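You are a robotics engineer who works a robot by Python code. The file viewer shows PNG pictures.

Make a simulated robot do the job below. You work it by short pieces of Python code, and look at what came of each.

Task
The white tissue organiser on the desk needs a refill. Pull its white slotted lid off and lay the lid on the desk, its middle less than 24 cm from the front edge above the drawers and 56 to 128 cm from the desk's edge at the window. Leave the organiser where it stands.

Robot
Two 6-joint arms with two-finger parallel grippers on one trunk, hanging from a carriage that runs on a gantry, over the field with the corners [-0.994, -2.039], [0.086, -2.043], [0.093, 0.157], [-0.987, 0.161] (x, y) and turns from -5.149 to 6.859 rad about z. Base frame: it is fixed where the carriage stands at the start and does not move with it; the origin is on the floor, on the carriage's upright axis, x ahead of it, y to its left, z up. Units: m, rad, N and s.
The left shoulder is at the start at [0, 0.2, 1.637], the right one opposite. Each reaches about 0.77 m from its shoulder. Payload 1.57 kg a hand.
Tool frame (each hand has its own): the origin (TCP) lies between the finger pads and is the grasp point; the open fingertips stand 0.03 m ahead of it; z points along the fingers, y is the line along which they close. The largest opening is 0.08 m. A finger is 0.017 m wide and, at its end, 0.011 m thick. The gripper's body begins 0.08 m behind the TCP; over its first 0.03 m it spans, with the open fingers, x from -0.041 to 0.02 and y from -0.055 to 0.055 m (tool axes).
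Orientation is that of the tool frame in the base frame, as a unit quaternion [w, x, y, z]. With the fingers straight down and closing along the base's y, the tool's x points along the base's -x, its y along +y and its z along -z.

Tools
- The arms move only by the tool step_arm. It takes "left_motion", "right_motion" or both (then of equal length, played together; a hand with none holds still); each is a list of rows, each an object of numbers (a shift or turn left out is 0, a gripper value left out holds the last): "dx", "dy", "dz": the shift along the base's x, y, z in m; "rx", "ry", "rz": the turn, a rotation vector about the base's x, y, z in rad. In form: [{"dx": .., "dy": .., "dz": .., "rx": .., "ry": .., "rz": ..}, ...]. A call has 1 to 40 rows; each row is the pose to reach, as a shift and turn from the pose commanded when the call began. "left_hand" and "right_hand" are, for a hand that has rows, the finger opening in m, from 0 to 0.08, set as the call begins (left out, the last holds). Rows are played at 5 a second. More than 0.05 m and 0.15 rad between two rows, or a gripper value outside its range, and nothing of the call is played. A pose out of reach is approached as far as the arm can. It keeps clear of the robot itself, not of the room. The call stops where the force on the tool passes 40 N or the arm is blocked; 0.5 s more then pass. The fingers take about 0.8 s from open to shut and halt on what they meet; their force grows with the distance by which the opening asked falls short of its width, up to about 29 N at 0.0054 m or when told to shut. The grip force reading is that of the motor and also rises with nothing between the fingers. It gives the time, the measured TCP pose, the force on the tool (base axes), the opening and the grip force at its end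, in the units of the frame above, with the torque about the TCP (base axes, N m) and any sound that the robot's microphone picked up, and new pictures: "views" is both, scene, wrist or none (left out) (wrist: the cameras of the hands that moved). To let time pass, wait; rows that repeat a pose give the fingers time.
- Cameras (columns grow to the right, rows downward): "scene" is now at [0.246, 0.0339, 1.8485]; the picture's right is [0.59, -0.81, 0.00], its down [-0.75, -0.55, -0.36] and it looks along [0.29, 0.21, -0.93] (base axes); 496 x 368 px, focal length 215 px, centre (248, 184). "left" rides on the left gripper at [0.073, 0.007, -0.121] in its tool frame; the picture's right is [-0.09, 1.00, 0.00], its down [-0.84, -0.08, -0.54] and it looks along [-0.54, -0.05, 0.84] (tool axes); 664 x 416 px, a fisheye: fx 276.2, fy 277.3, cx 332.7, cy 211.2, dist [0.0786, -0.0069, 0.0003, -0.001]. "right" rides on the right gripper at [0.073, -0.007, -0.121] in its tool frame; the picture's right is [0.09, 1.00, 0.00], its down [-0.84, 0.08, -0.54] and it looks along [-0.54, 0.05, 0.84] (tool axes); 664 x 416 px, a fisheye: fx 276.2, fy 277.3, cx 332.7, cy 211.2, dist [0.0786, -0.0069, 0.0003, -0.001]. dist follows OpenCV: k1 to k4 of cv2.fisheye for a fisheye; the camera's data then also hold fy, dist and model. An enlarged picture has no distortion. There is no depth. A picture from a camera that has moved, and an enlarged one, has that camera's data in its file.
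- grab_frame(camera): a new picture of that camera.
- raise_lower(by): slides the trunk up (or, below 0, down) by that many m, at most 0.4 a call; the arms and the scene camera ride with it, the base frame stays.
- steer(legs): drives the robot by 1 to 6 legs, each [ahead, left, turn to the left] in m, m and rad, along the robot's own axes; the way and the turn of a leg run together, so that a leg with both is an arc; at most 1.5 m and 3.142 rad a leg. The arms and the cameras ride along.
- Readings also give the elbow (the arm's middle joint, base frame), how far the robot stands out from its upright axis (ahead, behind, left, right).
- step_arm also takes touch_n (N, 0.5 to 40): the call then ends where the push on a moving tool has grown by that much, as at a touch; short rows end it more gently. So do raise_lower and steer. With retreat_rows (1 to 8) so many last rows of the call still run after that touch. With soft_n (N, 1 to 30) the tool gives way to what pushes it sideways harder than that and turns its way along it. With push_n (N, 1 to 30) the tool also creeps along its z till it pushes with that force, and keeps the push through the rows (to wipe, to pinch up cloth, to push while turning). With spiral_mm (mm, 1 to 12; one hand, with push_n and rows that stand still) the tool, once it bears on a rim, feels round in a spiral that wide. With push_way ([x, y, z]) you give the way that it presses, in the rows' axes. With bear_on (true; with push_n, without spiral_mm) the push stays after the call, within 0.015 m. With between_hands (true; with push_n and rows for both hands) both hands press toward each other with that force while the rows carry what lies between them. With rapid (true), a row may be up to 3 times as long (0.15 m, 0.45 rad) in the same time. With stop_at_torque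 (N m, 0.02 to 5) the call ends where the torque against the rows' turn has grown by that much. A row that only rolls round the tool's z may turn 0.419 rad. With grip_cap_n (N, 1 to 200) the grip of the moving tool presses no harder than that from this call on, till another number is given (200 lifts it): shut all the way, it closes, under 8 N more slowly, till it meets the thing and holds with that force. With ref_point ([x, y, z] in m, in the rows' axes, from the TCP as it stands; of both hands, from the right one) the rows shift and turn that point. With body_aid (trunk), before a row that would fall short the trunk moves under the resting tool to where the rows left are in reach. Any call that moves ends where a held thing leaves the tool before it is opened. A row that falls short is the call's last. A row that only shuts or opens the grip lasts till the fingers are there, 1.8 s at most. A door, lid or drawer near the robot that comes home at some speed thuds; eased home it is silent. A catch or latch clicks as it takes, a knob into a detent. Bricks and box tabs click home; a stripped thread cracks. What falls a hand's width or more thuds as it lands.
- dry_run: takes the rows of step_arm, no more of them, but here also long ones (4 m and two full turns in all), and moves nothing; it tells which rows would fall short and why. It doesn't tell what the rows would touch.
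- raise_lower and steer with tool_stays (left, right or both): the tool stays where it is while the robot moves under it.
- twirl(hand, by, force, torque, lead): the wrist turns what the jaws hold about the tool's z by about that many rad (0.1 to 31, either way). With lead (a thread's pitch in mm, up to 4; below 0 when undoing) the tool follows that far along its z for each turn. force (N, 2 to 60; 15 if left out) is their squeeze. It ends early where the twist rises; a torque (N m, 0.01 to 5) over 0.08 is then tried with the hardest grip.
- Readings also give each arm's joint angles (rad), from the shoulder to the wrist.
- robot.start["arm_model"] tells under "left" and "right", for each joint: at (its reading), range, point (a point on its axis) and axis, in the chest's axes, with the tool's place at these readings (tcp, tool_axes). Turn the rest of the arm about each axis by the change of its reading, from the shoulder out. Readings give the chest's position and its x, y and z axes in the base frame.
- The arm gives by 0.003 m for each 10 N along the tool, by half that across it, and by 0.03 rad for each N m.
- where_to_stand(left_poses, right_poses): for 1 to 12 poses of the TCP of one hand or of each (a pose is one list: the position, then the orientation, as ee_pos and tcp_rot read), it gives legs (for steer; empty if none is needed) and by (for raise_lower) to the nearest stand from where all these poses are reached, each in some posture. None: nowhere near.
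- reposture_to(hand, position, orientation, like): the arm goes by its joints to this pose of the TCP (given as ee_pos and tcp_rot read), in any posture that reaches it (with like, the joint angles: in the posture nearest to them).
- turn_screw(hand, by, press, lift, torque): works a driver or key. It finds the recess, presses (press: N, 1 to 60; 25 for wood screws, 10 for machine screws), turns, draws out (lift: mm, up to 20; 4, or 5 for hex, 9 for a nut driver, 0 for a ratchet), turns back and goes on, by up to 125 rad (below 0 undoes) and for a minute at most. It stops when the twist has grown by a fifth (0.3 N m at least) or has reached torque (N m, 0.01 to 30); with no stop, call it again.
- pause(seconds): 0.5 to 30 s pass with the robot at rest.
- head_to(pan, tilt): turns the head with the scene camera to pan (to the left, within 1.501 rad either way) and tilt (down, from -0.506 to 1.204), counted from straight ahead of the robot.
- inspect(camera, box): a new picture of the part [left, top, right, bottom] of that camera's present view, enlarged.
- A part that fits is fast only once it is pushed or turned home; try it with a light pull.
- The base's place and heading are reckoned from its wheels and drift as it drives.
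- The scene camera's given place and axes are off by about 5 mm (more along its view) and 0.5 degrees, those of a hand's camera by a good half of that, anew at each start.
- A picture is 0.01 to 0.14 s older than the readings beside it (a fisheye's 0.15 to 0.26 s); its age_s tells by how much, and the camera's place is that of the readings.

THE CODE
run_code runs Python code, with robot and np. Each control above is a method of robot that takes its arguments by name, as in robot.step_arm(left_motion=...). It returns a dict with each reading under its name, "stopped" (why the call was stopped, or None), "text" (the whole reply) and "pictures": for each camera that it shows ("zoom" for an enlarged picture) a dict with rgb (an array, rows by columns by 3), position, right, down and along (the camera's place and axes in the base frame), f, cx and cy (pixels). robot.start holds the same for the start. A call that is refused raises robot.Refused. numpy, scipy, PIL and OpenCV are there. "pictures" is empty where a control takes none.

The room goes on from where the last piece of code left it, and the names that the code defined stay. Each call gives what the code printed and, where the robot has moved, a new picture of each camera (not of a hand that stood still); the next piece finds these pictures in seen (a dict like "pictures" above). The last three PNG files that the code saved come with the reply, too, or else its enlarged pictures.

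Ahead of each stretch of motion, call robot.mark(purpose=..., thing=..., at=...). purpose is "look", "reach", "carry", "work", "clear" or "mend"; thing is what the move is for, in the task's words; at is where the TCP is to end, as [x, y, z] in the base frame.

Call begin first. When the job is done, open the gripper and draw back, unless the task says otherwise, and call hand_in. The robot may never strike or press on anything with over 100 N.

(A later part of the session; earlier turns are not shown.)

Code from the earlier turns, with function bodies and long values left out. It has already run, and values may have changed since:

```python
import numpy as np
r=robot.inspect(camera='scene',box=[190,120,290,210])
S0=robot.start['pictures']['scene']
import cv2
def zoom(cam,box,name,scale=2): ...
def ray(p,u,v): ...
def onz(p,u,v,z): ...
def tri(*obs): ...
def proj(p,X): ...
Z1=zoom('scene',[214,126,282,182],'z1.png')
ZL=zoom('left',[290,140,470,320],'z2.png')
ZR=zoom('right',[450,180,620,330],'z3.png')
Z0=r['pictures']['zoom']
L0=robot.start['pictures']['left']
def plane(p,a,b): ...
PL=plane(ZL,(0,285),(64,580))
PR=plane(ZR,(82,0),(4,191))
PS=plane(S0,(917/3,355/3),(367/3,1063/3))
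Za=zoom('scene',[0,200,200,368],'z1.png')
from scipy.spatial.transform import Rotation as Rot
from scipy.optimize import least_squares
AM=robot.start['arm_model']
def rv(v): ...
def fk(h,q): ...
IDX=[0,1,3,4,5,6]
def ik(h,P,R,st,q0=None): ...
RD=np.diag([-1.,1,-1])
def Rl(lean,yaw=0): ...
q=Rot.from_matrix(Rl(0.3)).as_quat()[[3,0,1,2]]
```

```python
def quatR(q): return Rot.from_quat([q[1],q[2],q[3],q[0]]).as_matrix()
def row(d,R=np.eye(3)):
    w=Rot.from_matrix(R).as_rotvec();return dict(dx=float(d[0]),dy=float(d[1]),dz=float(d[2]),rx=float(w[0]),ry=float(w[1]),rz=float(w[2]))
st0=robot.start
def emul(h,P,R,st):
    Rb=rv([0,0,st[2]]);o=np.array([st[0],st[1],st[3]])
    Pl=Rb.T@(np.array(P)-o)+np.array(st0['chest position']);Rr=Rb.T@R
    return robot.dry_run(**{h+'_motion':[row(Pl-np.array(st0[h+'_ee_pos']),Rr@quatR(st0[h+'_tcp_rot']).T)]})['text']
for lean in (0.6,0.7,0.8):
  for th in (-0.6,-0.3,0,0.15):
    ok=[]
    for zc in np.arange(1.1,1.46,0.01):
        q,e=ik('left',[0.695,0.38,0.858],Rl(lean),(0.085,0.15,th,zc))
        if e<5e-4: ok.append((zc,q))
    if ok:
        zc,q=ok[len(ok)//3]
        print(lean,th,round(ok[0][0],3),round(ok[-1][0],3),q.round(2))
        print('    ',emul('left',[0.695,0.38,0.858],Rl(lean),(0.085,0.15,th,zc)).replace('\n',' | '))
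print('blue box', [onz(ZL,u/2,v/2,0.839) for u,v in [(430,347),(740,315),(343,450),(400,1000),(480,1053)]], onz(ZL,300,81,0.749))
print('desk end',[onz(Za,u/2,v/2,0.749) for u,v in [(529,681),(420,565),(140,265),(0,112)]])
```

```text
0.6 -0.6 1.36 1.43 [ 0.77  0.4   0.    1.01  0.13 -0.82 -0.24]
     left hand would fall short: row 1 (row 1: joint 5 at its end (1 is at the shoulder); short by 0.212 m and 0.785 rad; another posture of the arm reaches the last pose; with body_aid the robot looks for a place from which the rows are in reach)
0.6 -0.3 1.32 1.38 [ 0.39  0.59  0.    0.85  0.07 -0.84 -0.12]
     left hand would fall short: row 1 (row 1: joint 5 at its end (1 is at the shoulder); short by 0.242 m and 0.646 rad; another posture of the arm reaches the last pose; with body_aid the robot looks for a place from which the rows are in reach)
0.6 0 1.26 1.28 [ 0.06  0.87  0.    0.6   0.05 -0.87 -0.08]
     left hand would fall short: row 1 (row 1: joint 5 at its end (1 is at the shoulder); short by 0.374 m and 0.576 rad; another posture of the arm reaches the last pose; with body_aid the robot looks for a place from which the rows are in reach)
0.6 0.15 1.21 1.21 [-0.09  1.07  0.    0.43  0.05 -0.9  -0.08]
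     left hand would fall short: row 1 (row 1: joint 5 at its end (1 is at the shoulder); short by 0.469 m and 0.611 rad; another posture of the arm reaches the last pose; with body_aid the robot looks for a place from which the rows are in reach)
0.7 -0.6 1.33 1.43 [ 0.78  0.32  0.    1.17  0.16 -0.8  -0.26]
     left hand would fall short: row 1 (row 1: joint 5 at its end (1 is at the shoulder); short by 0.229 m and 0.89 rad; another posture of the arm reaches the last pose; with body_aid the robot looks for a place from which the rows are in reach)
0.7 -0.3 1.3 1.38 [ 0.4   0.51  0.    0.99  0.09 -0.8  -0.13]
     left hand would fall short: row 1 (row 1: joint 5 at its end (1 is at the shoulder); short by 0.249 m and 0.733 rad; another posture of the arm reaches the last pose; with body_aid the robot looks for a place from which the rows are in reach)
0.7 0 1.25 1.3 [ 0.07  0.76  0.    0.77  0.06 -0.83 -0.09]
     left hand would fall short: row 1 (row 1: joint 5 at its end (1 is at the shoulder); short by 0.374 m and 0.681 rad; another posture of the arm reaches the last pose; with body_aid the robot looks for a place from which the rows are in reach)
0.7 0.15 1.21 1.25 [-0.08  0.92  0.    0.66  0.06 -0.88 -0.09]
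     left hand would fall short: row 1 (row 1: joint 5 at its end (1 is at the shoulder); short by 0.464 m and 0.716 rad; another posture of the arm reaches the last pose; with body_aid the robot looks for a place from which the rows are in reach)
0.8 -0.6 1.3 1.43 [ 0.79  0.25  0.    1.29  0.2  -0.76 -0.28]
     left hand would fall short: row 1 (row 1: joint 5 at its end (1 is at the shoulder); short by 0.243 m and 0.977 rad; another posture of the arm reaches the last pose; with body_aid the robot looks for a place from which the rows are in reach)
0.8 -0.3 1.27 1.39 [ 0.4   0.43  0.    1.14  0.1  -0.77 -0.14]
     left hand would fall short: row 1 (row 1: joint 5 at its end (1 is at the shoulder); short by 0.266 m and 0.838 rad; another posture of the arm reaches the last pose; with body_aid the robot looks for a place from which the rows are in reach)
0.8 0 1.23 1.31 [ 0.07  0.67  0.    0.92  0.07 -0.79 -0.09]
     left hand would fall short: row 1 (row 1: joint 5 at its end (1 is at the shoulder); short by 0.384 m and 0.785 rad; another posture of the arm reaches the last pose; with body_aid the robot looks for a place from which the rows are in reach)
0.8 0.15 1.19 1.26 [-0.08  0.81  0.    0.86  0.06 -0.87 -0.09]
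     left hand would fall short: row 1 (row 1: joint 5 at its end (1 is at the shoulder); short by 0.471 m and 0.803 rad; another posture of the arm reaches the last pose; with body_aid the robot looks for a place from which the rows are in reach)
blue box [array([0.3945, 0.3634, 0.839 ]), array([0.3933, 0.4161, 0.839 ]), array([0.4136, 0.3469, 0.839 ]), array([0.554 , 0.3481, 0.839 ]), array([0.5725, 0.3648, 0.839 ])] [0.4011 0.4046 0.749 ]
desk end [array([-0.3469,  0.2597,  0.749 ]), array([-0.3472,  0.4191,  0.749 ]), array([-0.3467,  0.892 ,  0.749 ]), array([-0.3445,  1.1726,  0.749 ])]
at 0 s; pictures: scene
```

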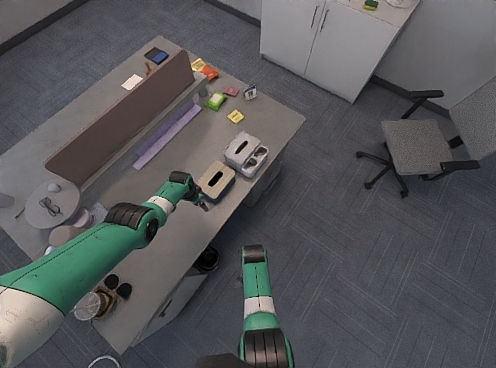

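```python
robot.mark(purpose='reach',thing='white slotted lid',at=[0.70,0.38,0.858])
th=-0.5
d=rv([0,0,-th/2])@np.array([0.080,0.150,0])/(np.sin(th/2)/(th/2))
r=robot.steer(legs=[[float(d[0]),float(d[1]),th]])
print(r['text']); cur=r
S1=r['pictures']['scene']
c=proj(S1,[0.71,0.39,0.83]);print(c)
Z5=zoom('scene',[int(c[0]-38),int(c[1]-28),int(c[0]+38),int(c[1]+28)],'z1.png')
```

```text
t: 1.9
left_ee_pos: [0.5234, 0.3085, 1.0002]
left_tcp_rot: [0.0, 0.243, 0.97, 0.0]
left_ft_force: [0.3, -0.3, 0.9]
left_moment: [0.0, 0.03, 0.01]
left_gripper_width: 0.0799
left_gripper_force: 0.1
left_joint angles: [0.436, 0.531, 0.0, 0.401, 0.0, -0.932, -0.436]
left_elbow: [0.3565, 0.315, 1.394]
right_ee_pos: [0.3363, 0.0534, 1.0103]
right_tcp_rot: [-0.001, 0.243, 0.97, 0.0]
right_ft_force: [0.1, 0.9, -0.3]
right_moment: [-0.01, -0.03, 0.02]
right_gripper_width: 0.08
right_gripper_force: 0.1
right_joint angles: [-0.712, 0.555, 0.0, 0.405, 0.0, -0.96, 0.712]
right_elbow: [0.1697, 0.0173, 1.3964]
trunk travel left (down, up): [-0.636, 0.0]
robot x, y, heading: [0.0816, 0.1471, -0.489]
stands out: [0.367, 0.094, 0.403, 0.289]
chest position: [0.0789, 0.1507, 1.6369]
chest axes: [[0.8825, -0.4703, 0.0], [0.4703, 0.8825, -0.0001], [0.0001, 0.0001, 1.0]]
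head pan, tilt: [0.635, 1.201]
[196.8844 175.8668]
at 2 s; pictures: scene, right, left, z1.png
```

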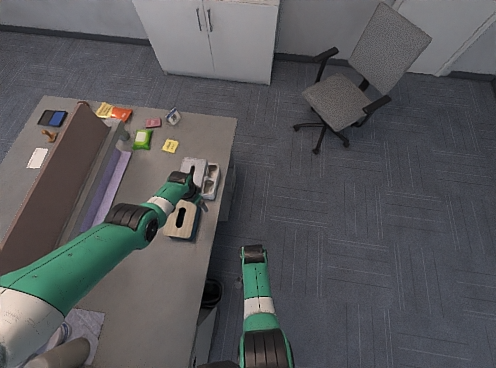

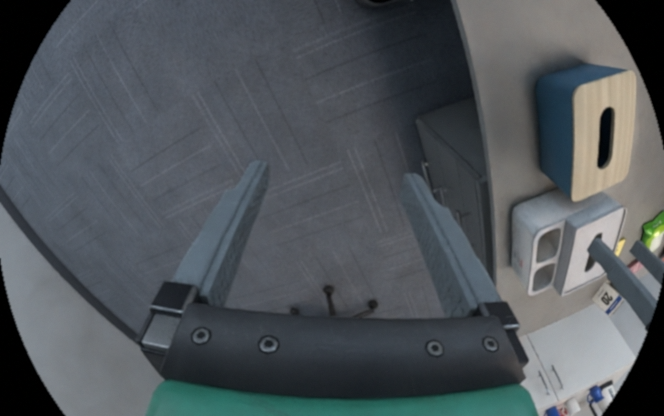

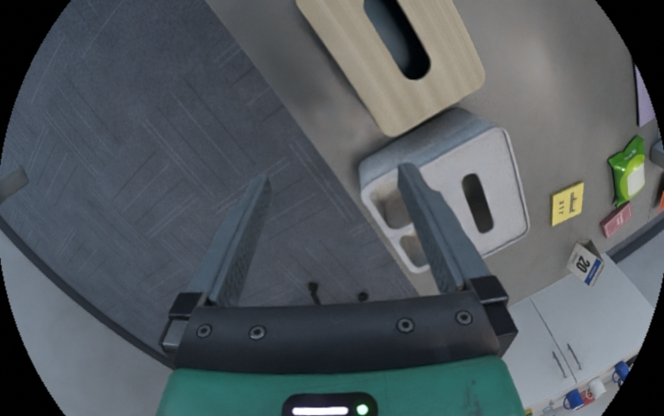

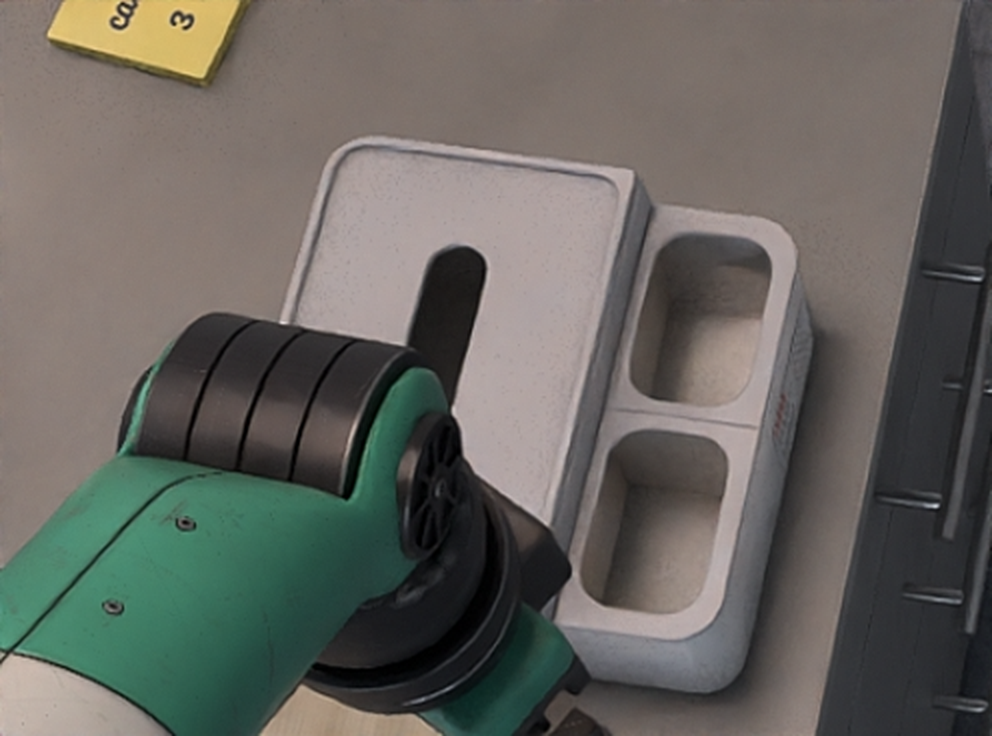

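```python
Z6=zoom('left',[350,100,540,285],'z1.png')
Z7=zoom('right',[505,180,635,305],'z2.png')
```

```text
at 2 s; pictures: z1.png, z2.png
```

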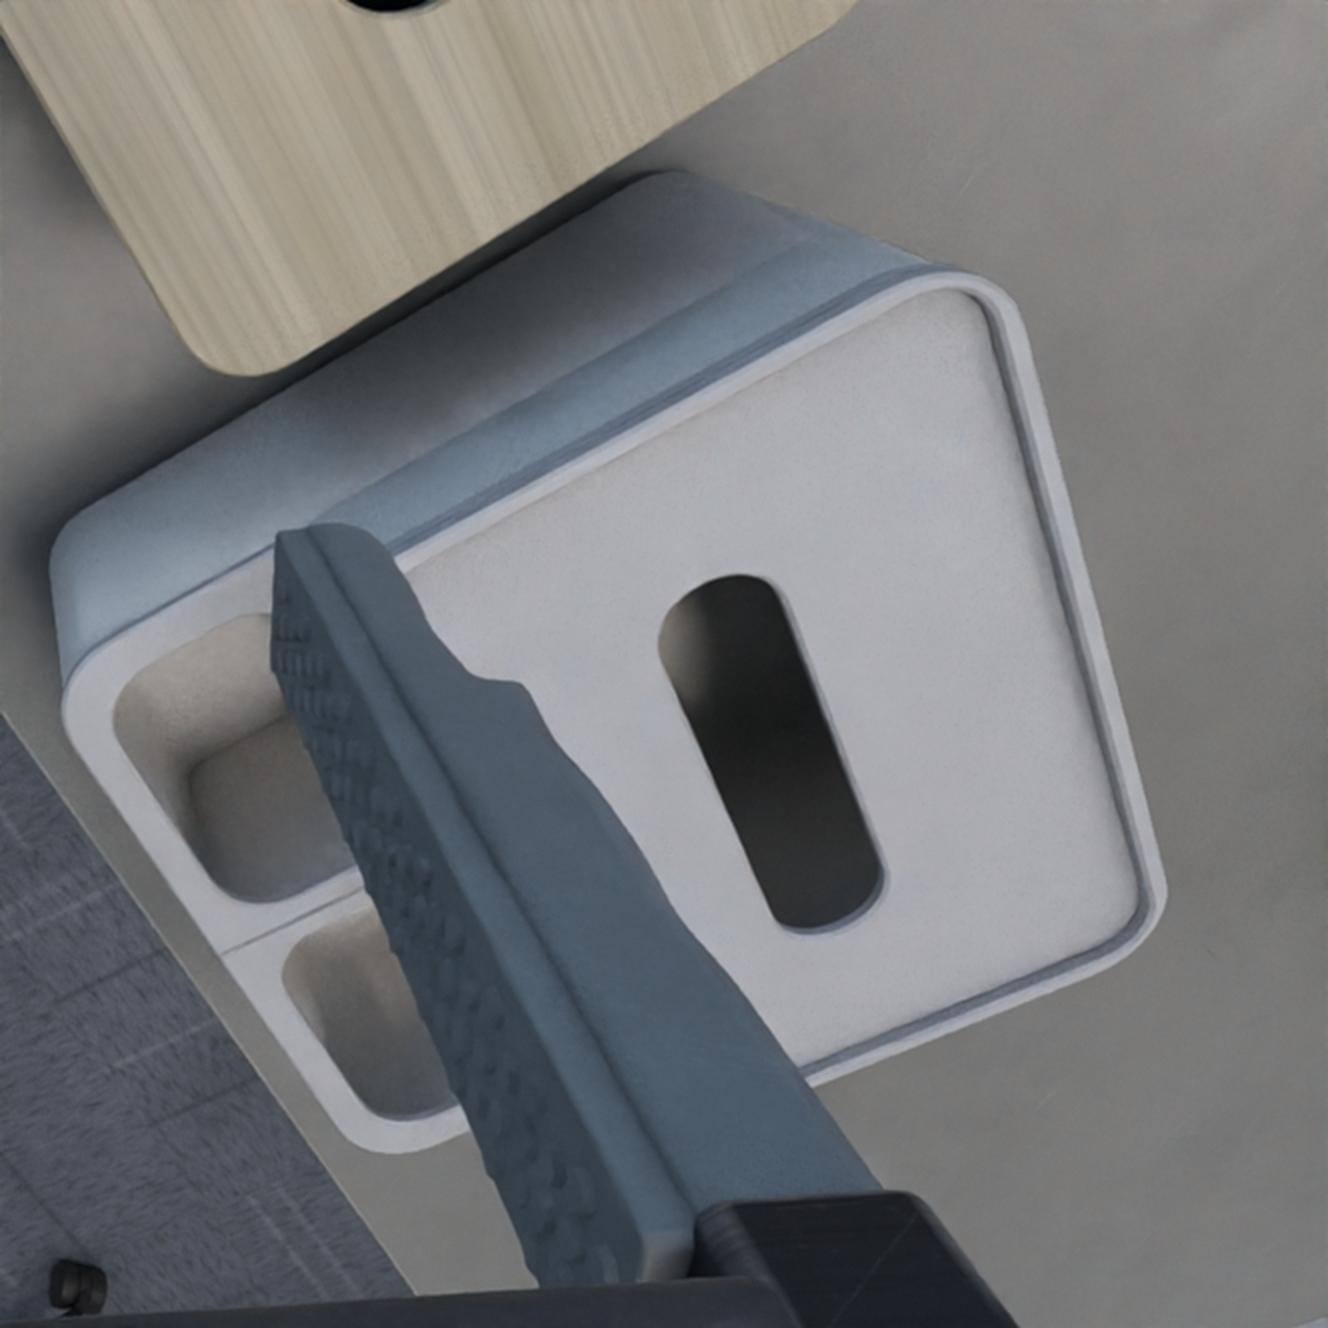

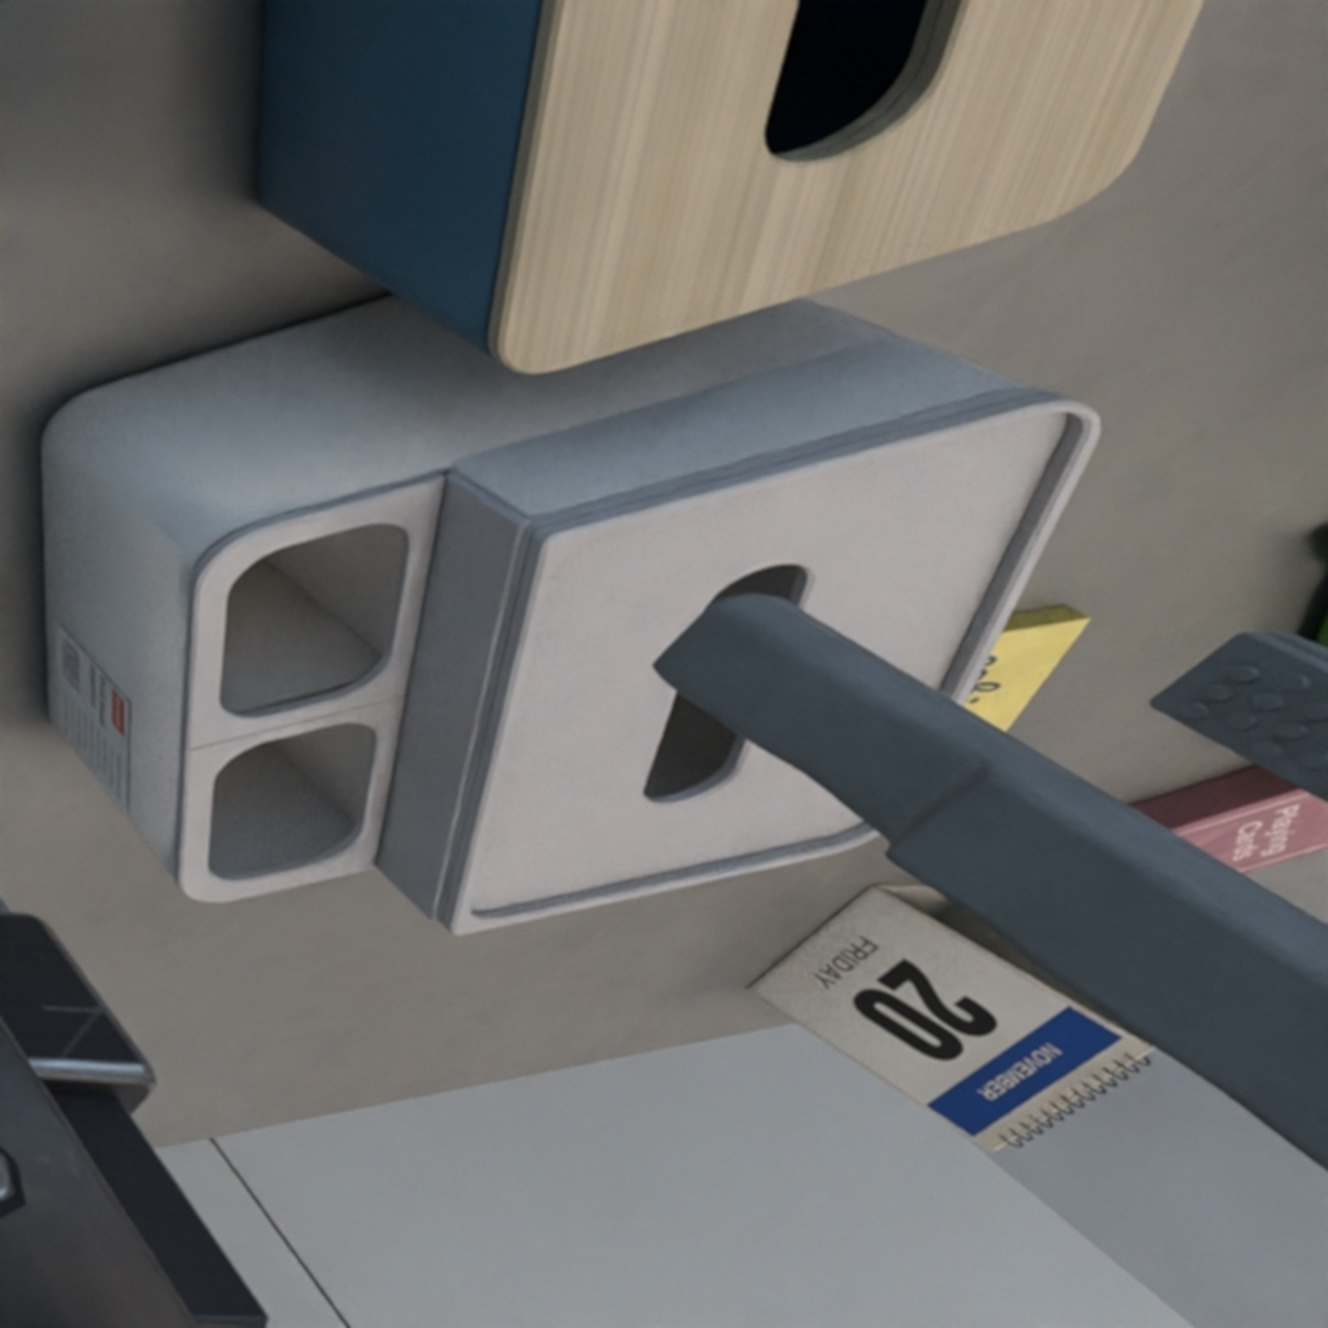

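```python
def T(*o): return tri(*[(p,u/2,v/2) for p,u,v in o])
print('slot far',T((Z6,843,930),(Z7,690,800),(Z5,462,243)))
print('slot near',T((Z6,712,578),(Z7,765,568)))
print('divider front',T((Z6,222,954),(Z7,192,748),(Z5,757,427)))
print('divider back',T((Z7,403,701),(Z5,606,409)))
print('top ff',T((Z7,456,934),(Z5,634,170)))
print('bottom ff',T((Z7,376,864),(Z5,652,204)))
print('top nb',T((Z6,985,280),(Z7,1088,405)))
print('top fb',T((Z6,1152,930),(Z5,343,143)))
Z8=zoom('right',[548,205,590,245],'z1.png')
Z9=zoom('left',[450,100,520,160],'z2.png')
```

```text
slot far (array([0.7518, 0.4128, 0.8525]), [0.0049, 0.0035, 0.0037])
slot near (array([0.645 , 0.4093, 0.8573]), [0.0001, 0.0001])
divider front (array([0.7009, 0.288 , 0.8294]), [0.0035, 0.0019, 0.0033])
divider back (array([0.7027, 0.3495, 0.8301]), [0.0008, 0.0008])
top ff (array([0.7953, 0.3551, 0.8547]), [0.002, 0.002])
bottom ff (array([0.7954, 0.3529, 0.8255]), [0.0019, 0.0019])
top nb (array([0.6121, 0.4636, 0.8611]), [0.0018, 0.0018])
top fb (array([0.7959, 0.472 , 0.8441]), [0.0029, 0.0029])
at 2 s; pictures: z1.png, z2.png
```

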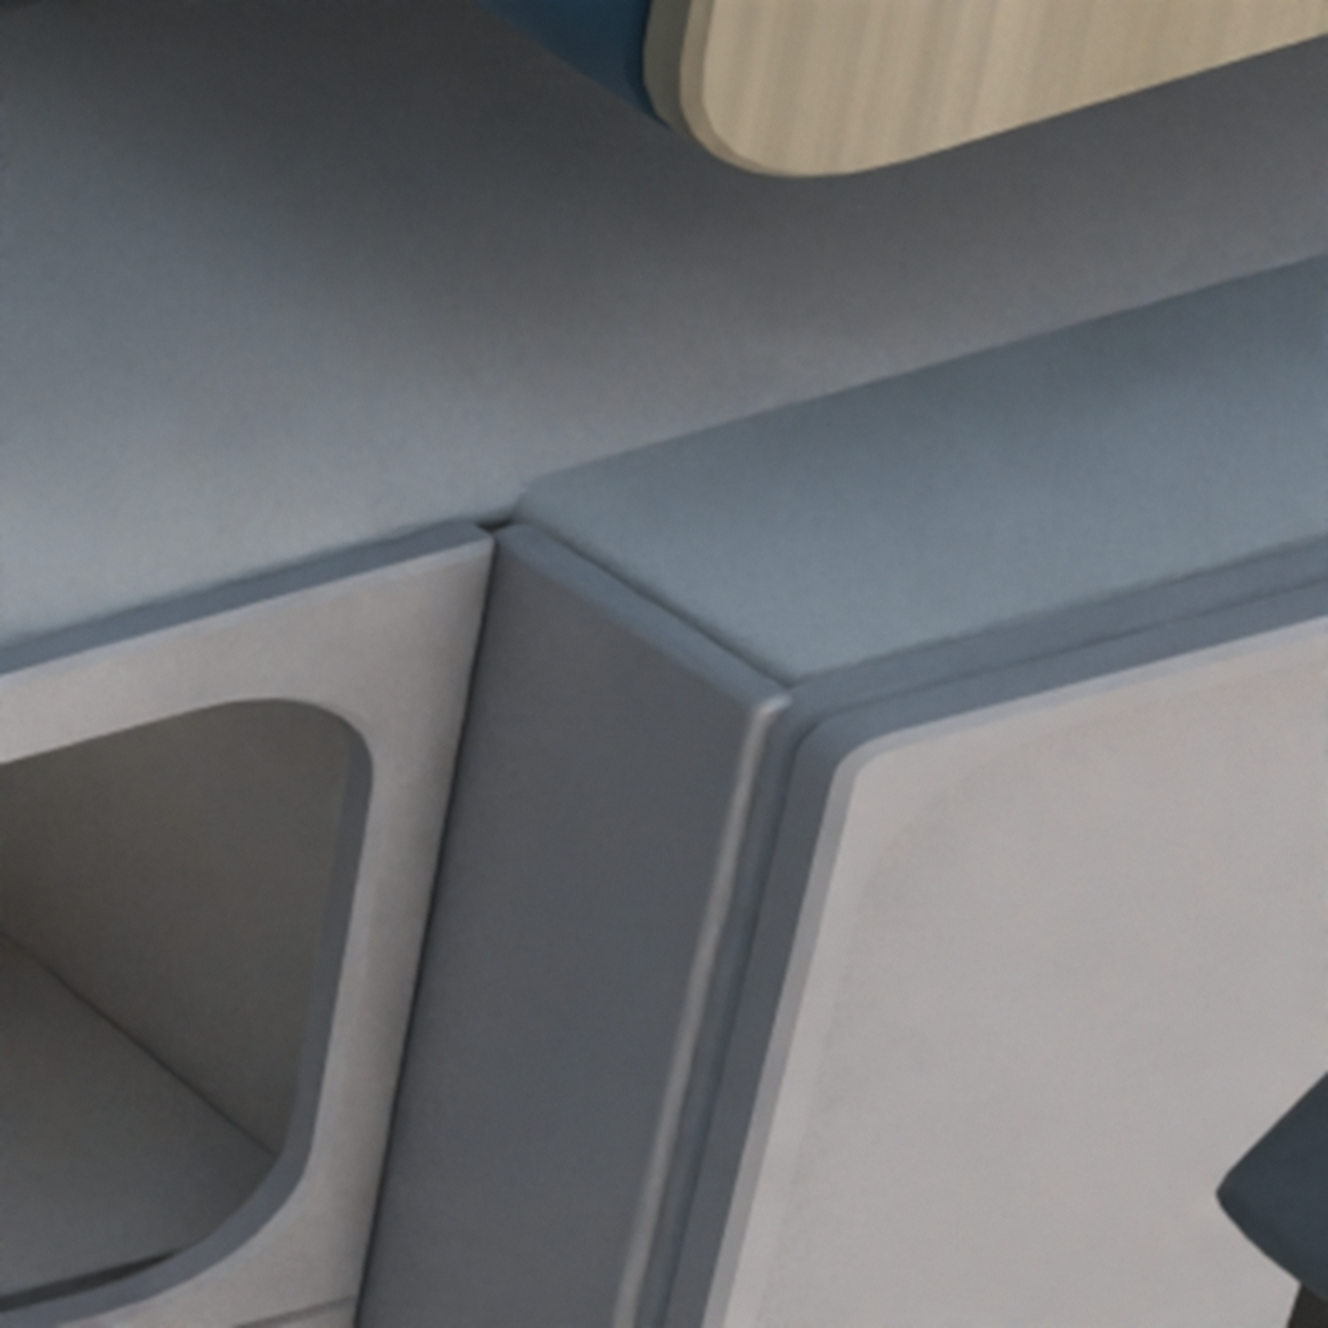

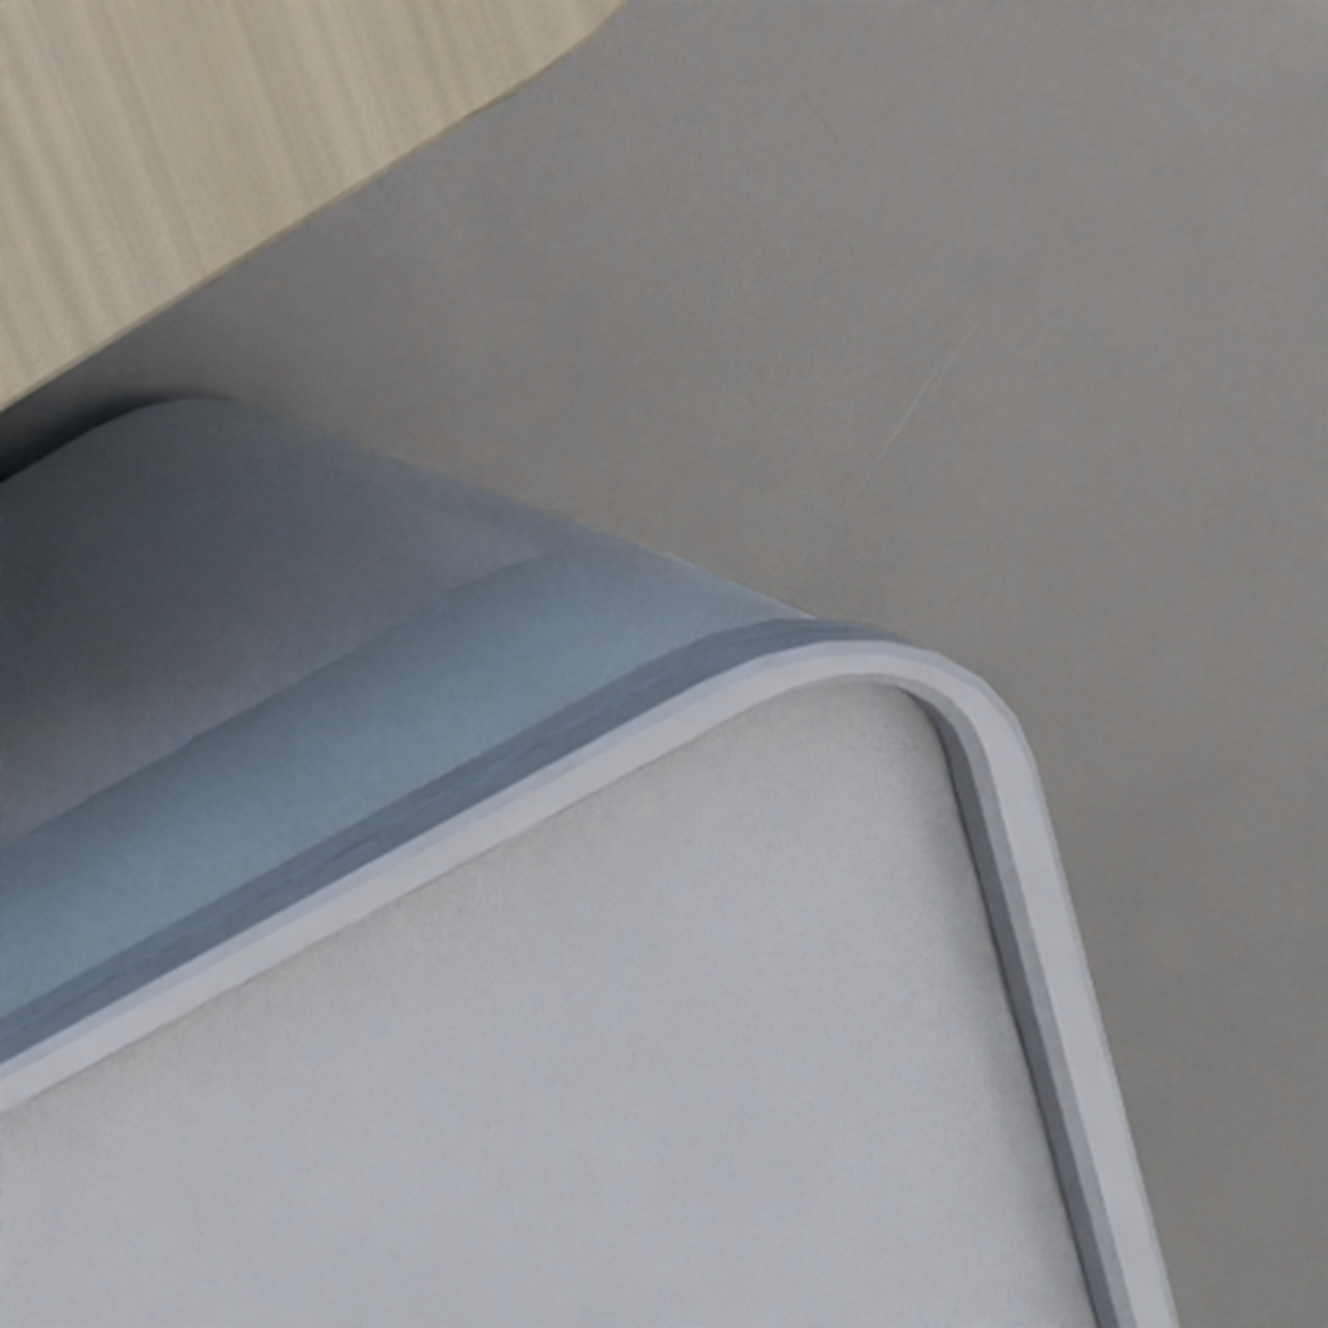

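```python
def stand(c): 
    p=c['chest position'];return (p[0],p[1],c['robot x, y, heading'][2],p[2])
st=stand(cur)
for lean in (0.55,0.6,0.65):
    RG=rv([0.2,0,0])@Rl(lean)
    PG=np.array([0.703,0.4485,0.854])-0.02*RG[:,2]
    ok=[]
    for zc in np.arange(1.3,1.5,0.005):
        q,e=ik('left',PG,RG,(*st[:3],zc))
        if e<3e-4: ok.append((round(zc,3),q.round(2)))
    print(lean,PG,ok[0],ok[-1])
```

```text
0.55 [0.6925 0.4451 0.8707] (np.float64(1.35), array([ 0.69,  0.51,  0.  ,  1.02, -0.08, -0.95, -0.23])) (np.float64(1.41), array([ 0.69,  0.68,  0.  ,  0.43, -0.13, -0.53, -0.16]))
0.6 [0.6917 0.4452 0.8702] (np.float64(1.34), array([ 0.69,  0.46,  0.  ,  1.12, -0.06, -0.95, -0.25])) (np.float64(1.415), array([ 0.69,  0.65,  0.  ,  0.42, -0.11, -0.44, -0.19]))
0.65 [0.6909 0.4453 0.8696] (np.float64(1.33), array([ 0.7 ,  0.42,  0.  ,  1.2 , -0.03, -0.94, -0.27])) (np.float64(1.42), array([ 0.7 ,  0.66,  0.  ,  0.34, -0.08, -0.32, -0.21]))
at 2 s; pictures: none, as the robot has not moved
```

```python
LEAN=0.58;RG=rv([0.2,0,0])@Rl(LEAN)
PG=np.array([0.703,0.4485,0.854])-0.02*RG[:,2]
PP=PG-0.04*RG[:,2];ZC=1.402
q1,e=ik('left',PP,RG,(*st[:3],ZC));print(q1,e)
q0=np.array(cur['left_joint angles'])
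Rb=rv([0,0,st[2]]);o=np.array([st[0],st[1],st[3]])
def fkw(q): p,R,_=fk('left',q);return o+Rb@p,Rb@R
p0,R0_=fkw(q0);print(p0,cur['left_ee_pos'])
n=10;rows=[]
for i in range(1,n+1):
    s=i/n;s=s*s*(3-2*s)
    p,R=fkw(q0+(q1-q0)*s);rows.append(row(p-p0,R@R0_.T))
t=robot.dry_run(left_motion=rows)['text'];print(t,rows[-1])
if e<5e-4 and 'short' not in t:
    robot.mark(purpose='reach',thing='white slotted lid',at=PG.tolist())
    cur=robot.step_arm(left_motion=rows,left_hand=0.06);print(cur['text'])
    Lc=robot.grab_frame(camera='left')['pictures']['left'];c=proj(Lc,[0.705,0.39,0.85]);print(c)
    Z10=zoom('left',[int(c[0]-95),max(0,int(c[1]-95)),int(c[0]+95),int(c[1]+95)],'z1.png')
```

```text
[ 0.6849  0.4012  0.      1.1045 -0.072  -0.8994 -0.2285] 5.592565977445467e-13
[0.5232 0.3083 1.0007] [0.5234, 0.3085, 1.0002]
every row is in reach {'dx': 0.1469407549846683, 'dy': 0.13020288741159147, 'dz': 0.13737699933081315, 'rx': 0.04893529809013805, 'ry': -0.612439741011185, 'rz': 0.41575682691500965}
t: 4.4
left_ee_pos: [0.6712, 0.4394, 1.1384]
left_tcp_rot: [0.285, 0.03, 0.953, 0.096]
left_ft_force: [-0.2, -0.3, -0.1]
left_moment: [0.0, 0.02, 0.03]
left_gripper_width: 0.0599
left_gripper_force: 0.0
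left_joint angles: [0.686, 0.401, 0.0, 1.107, -0.072, -0.902, -0.23]
left_elbow: [0.3165, 0.3554, 1.3722]
right_ee_pos: [0.3366, 0.0538, 1.0103]
right_tcp_rot: [0.0, 0.243, 0.97, 0.0]
right_ft_force: [-0.2, 0.2, 0.0]
right_moment: [0.02, 0.01, 0.0]
right_gripper_width: 0.08
right_gripper_force: 0.1
right_joint angles: [-0.712, 0.555, 0.0, 0.405, 0.0, -0.96, 0.712]
right_elbow: [0.1697, 0.0173, 1.3964]
left joints allow a turn about the tool's z of: [2.793, -3.142]
trunk travel left (down, up): [-0.636, 0.0]
robot x, y, heading: [0.0817, 0.1474, -0.489]
stands out: [0.424, 0.094, 0.582, 0.289]
chest position: [0.079, 0.1511, 1.6369]
chest axes: [[0.8824, -0.4706, 0.0], [0.4706, 0.8824, 0.0], [-0.0001, 0.0, 1.0]]
head pan, tilt: [0.635, 1.201]
[238.0657  22.1011]
at 4 s; pictures: scene, left, z1.png
```

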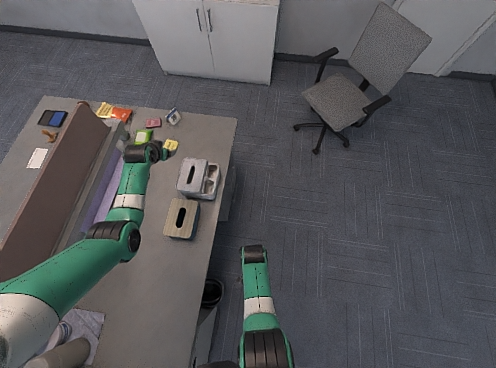

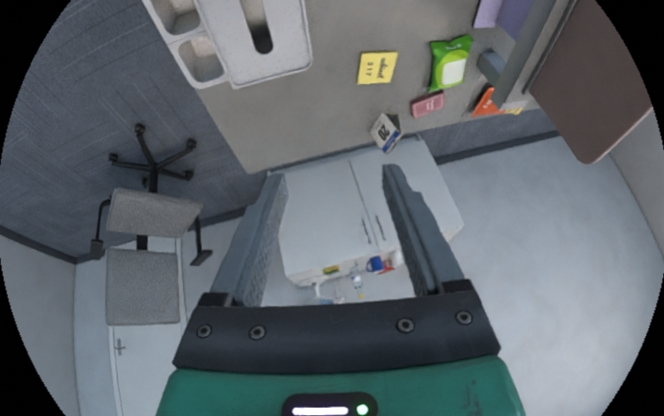

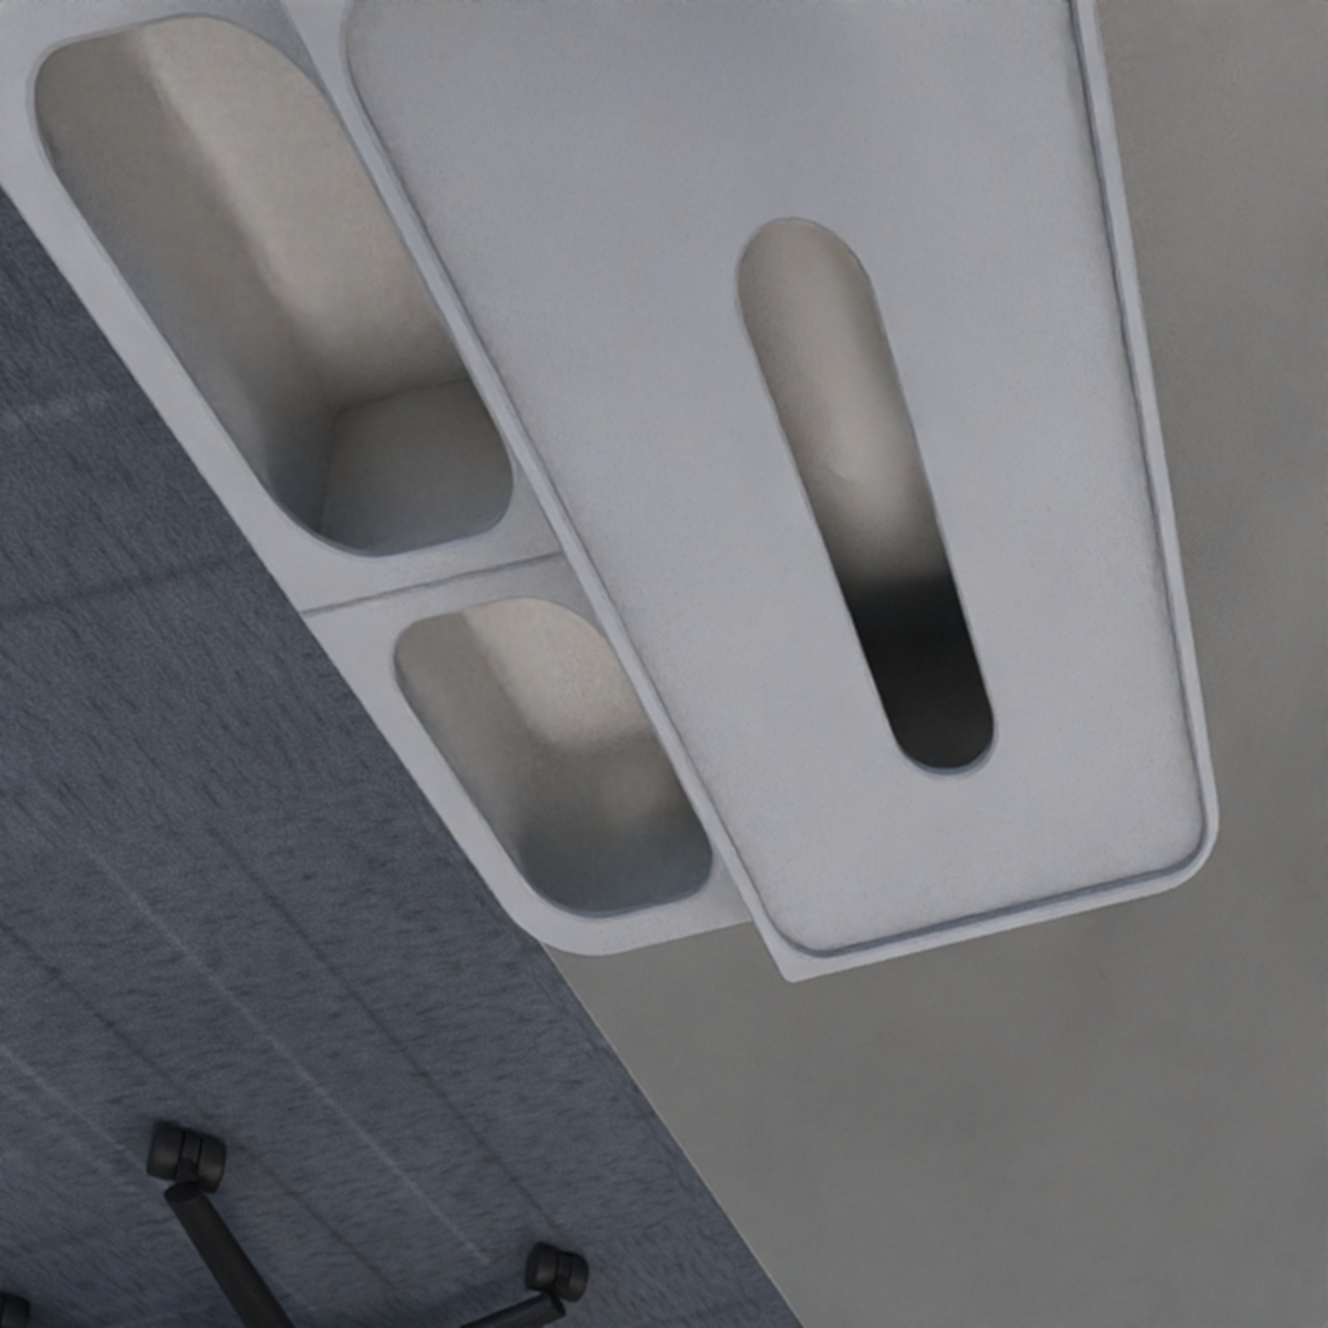

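```python
Z11=zoom('scene',[160,148,236,204],'z3.png')
robot.mark(purpose='reach',thing='white slotted lid',at=PG.tolist())
cur=robot.raise_lower(by=-0.235);print(cur['text'])
Z12=zoom('left',[150,20,450,270],'z1.png')
Sc=robot.grab_frame(camera='scene')['pictures']['scene'];c=proj(Sc,[0.70,0.40,0.85])
Z13=zoom('scene',[int(c[0]-44),int(c[1]-33),int(c[0]+44),int(c[1]+33)],'z2.png')
```

```text
t: 7.8
left_ee_pos: [0.6705, 0.4381, 0.9044]
left_tcp_rot: [0.285, 0.03, 0.953, 0.096]
left_ft_force: [-0.3, -0.2, 0.5]
left_moment: [-0.04, 0.03, 0.0]
left_gripper_width: 0.0599
left_gripper_force: 0.0
left_joint angles: [0.684, 0.401, 0.0, 1.108, -0.072, -0.902, -0.23]
left_elbow: [0.3179, 0.3569, 1.1358]
right_ee_pos: [0.3371, 0.0544, 0.7749]
right_tcp_rot: [-0.001, 0.243, 0.97, 0.0]
right_ft_force: [0.4, -0.7, 1.1]
right_moment: [0.0, -0.02, 0.01]
right_gripper_width: 0.08
right_gripper_force: 0.1
right_joint angles: [-0.71, 0.552, 0.0, 0.414, 0.0, -0.965, 0.71]
right_elbow: [0.17, 0.0168, 1.1613]
trunk travel left (down, up): [-0.401, 0.235]
robot x, y, heading: [0.0817, 0.1474, -0.489]
stands out: [0.424, 0.094, 0.582, 0.289]
chest position: [0.0789, 0.1518, 1.4015]
chest axes: [[0.8824, -0.4705, 0.0], [0.4705, 0.8824, 0.0], [0.0, 0.0, 1.0]]
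head pan, tilt: [0.635, 1.201]
at 8 s; pictures: scene, right, left, z3.png, z1.png, z2.png
```

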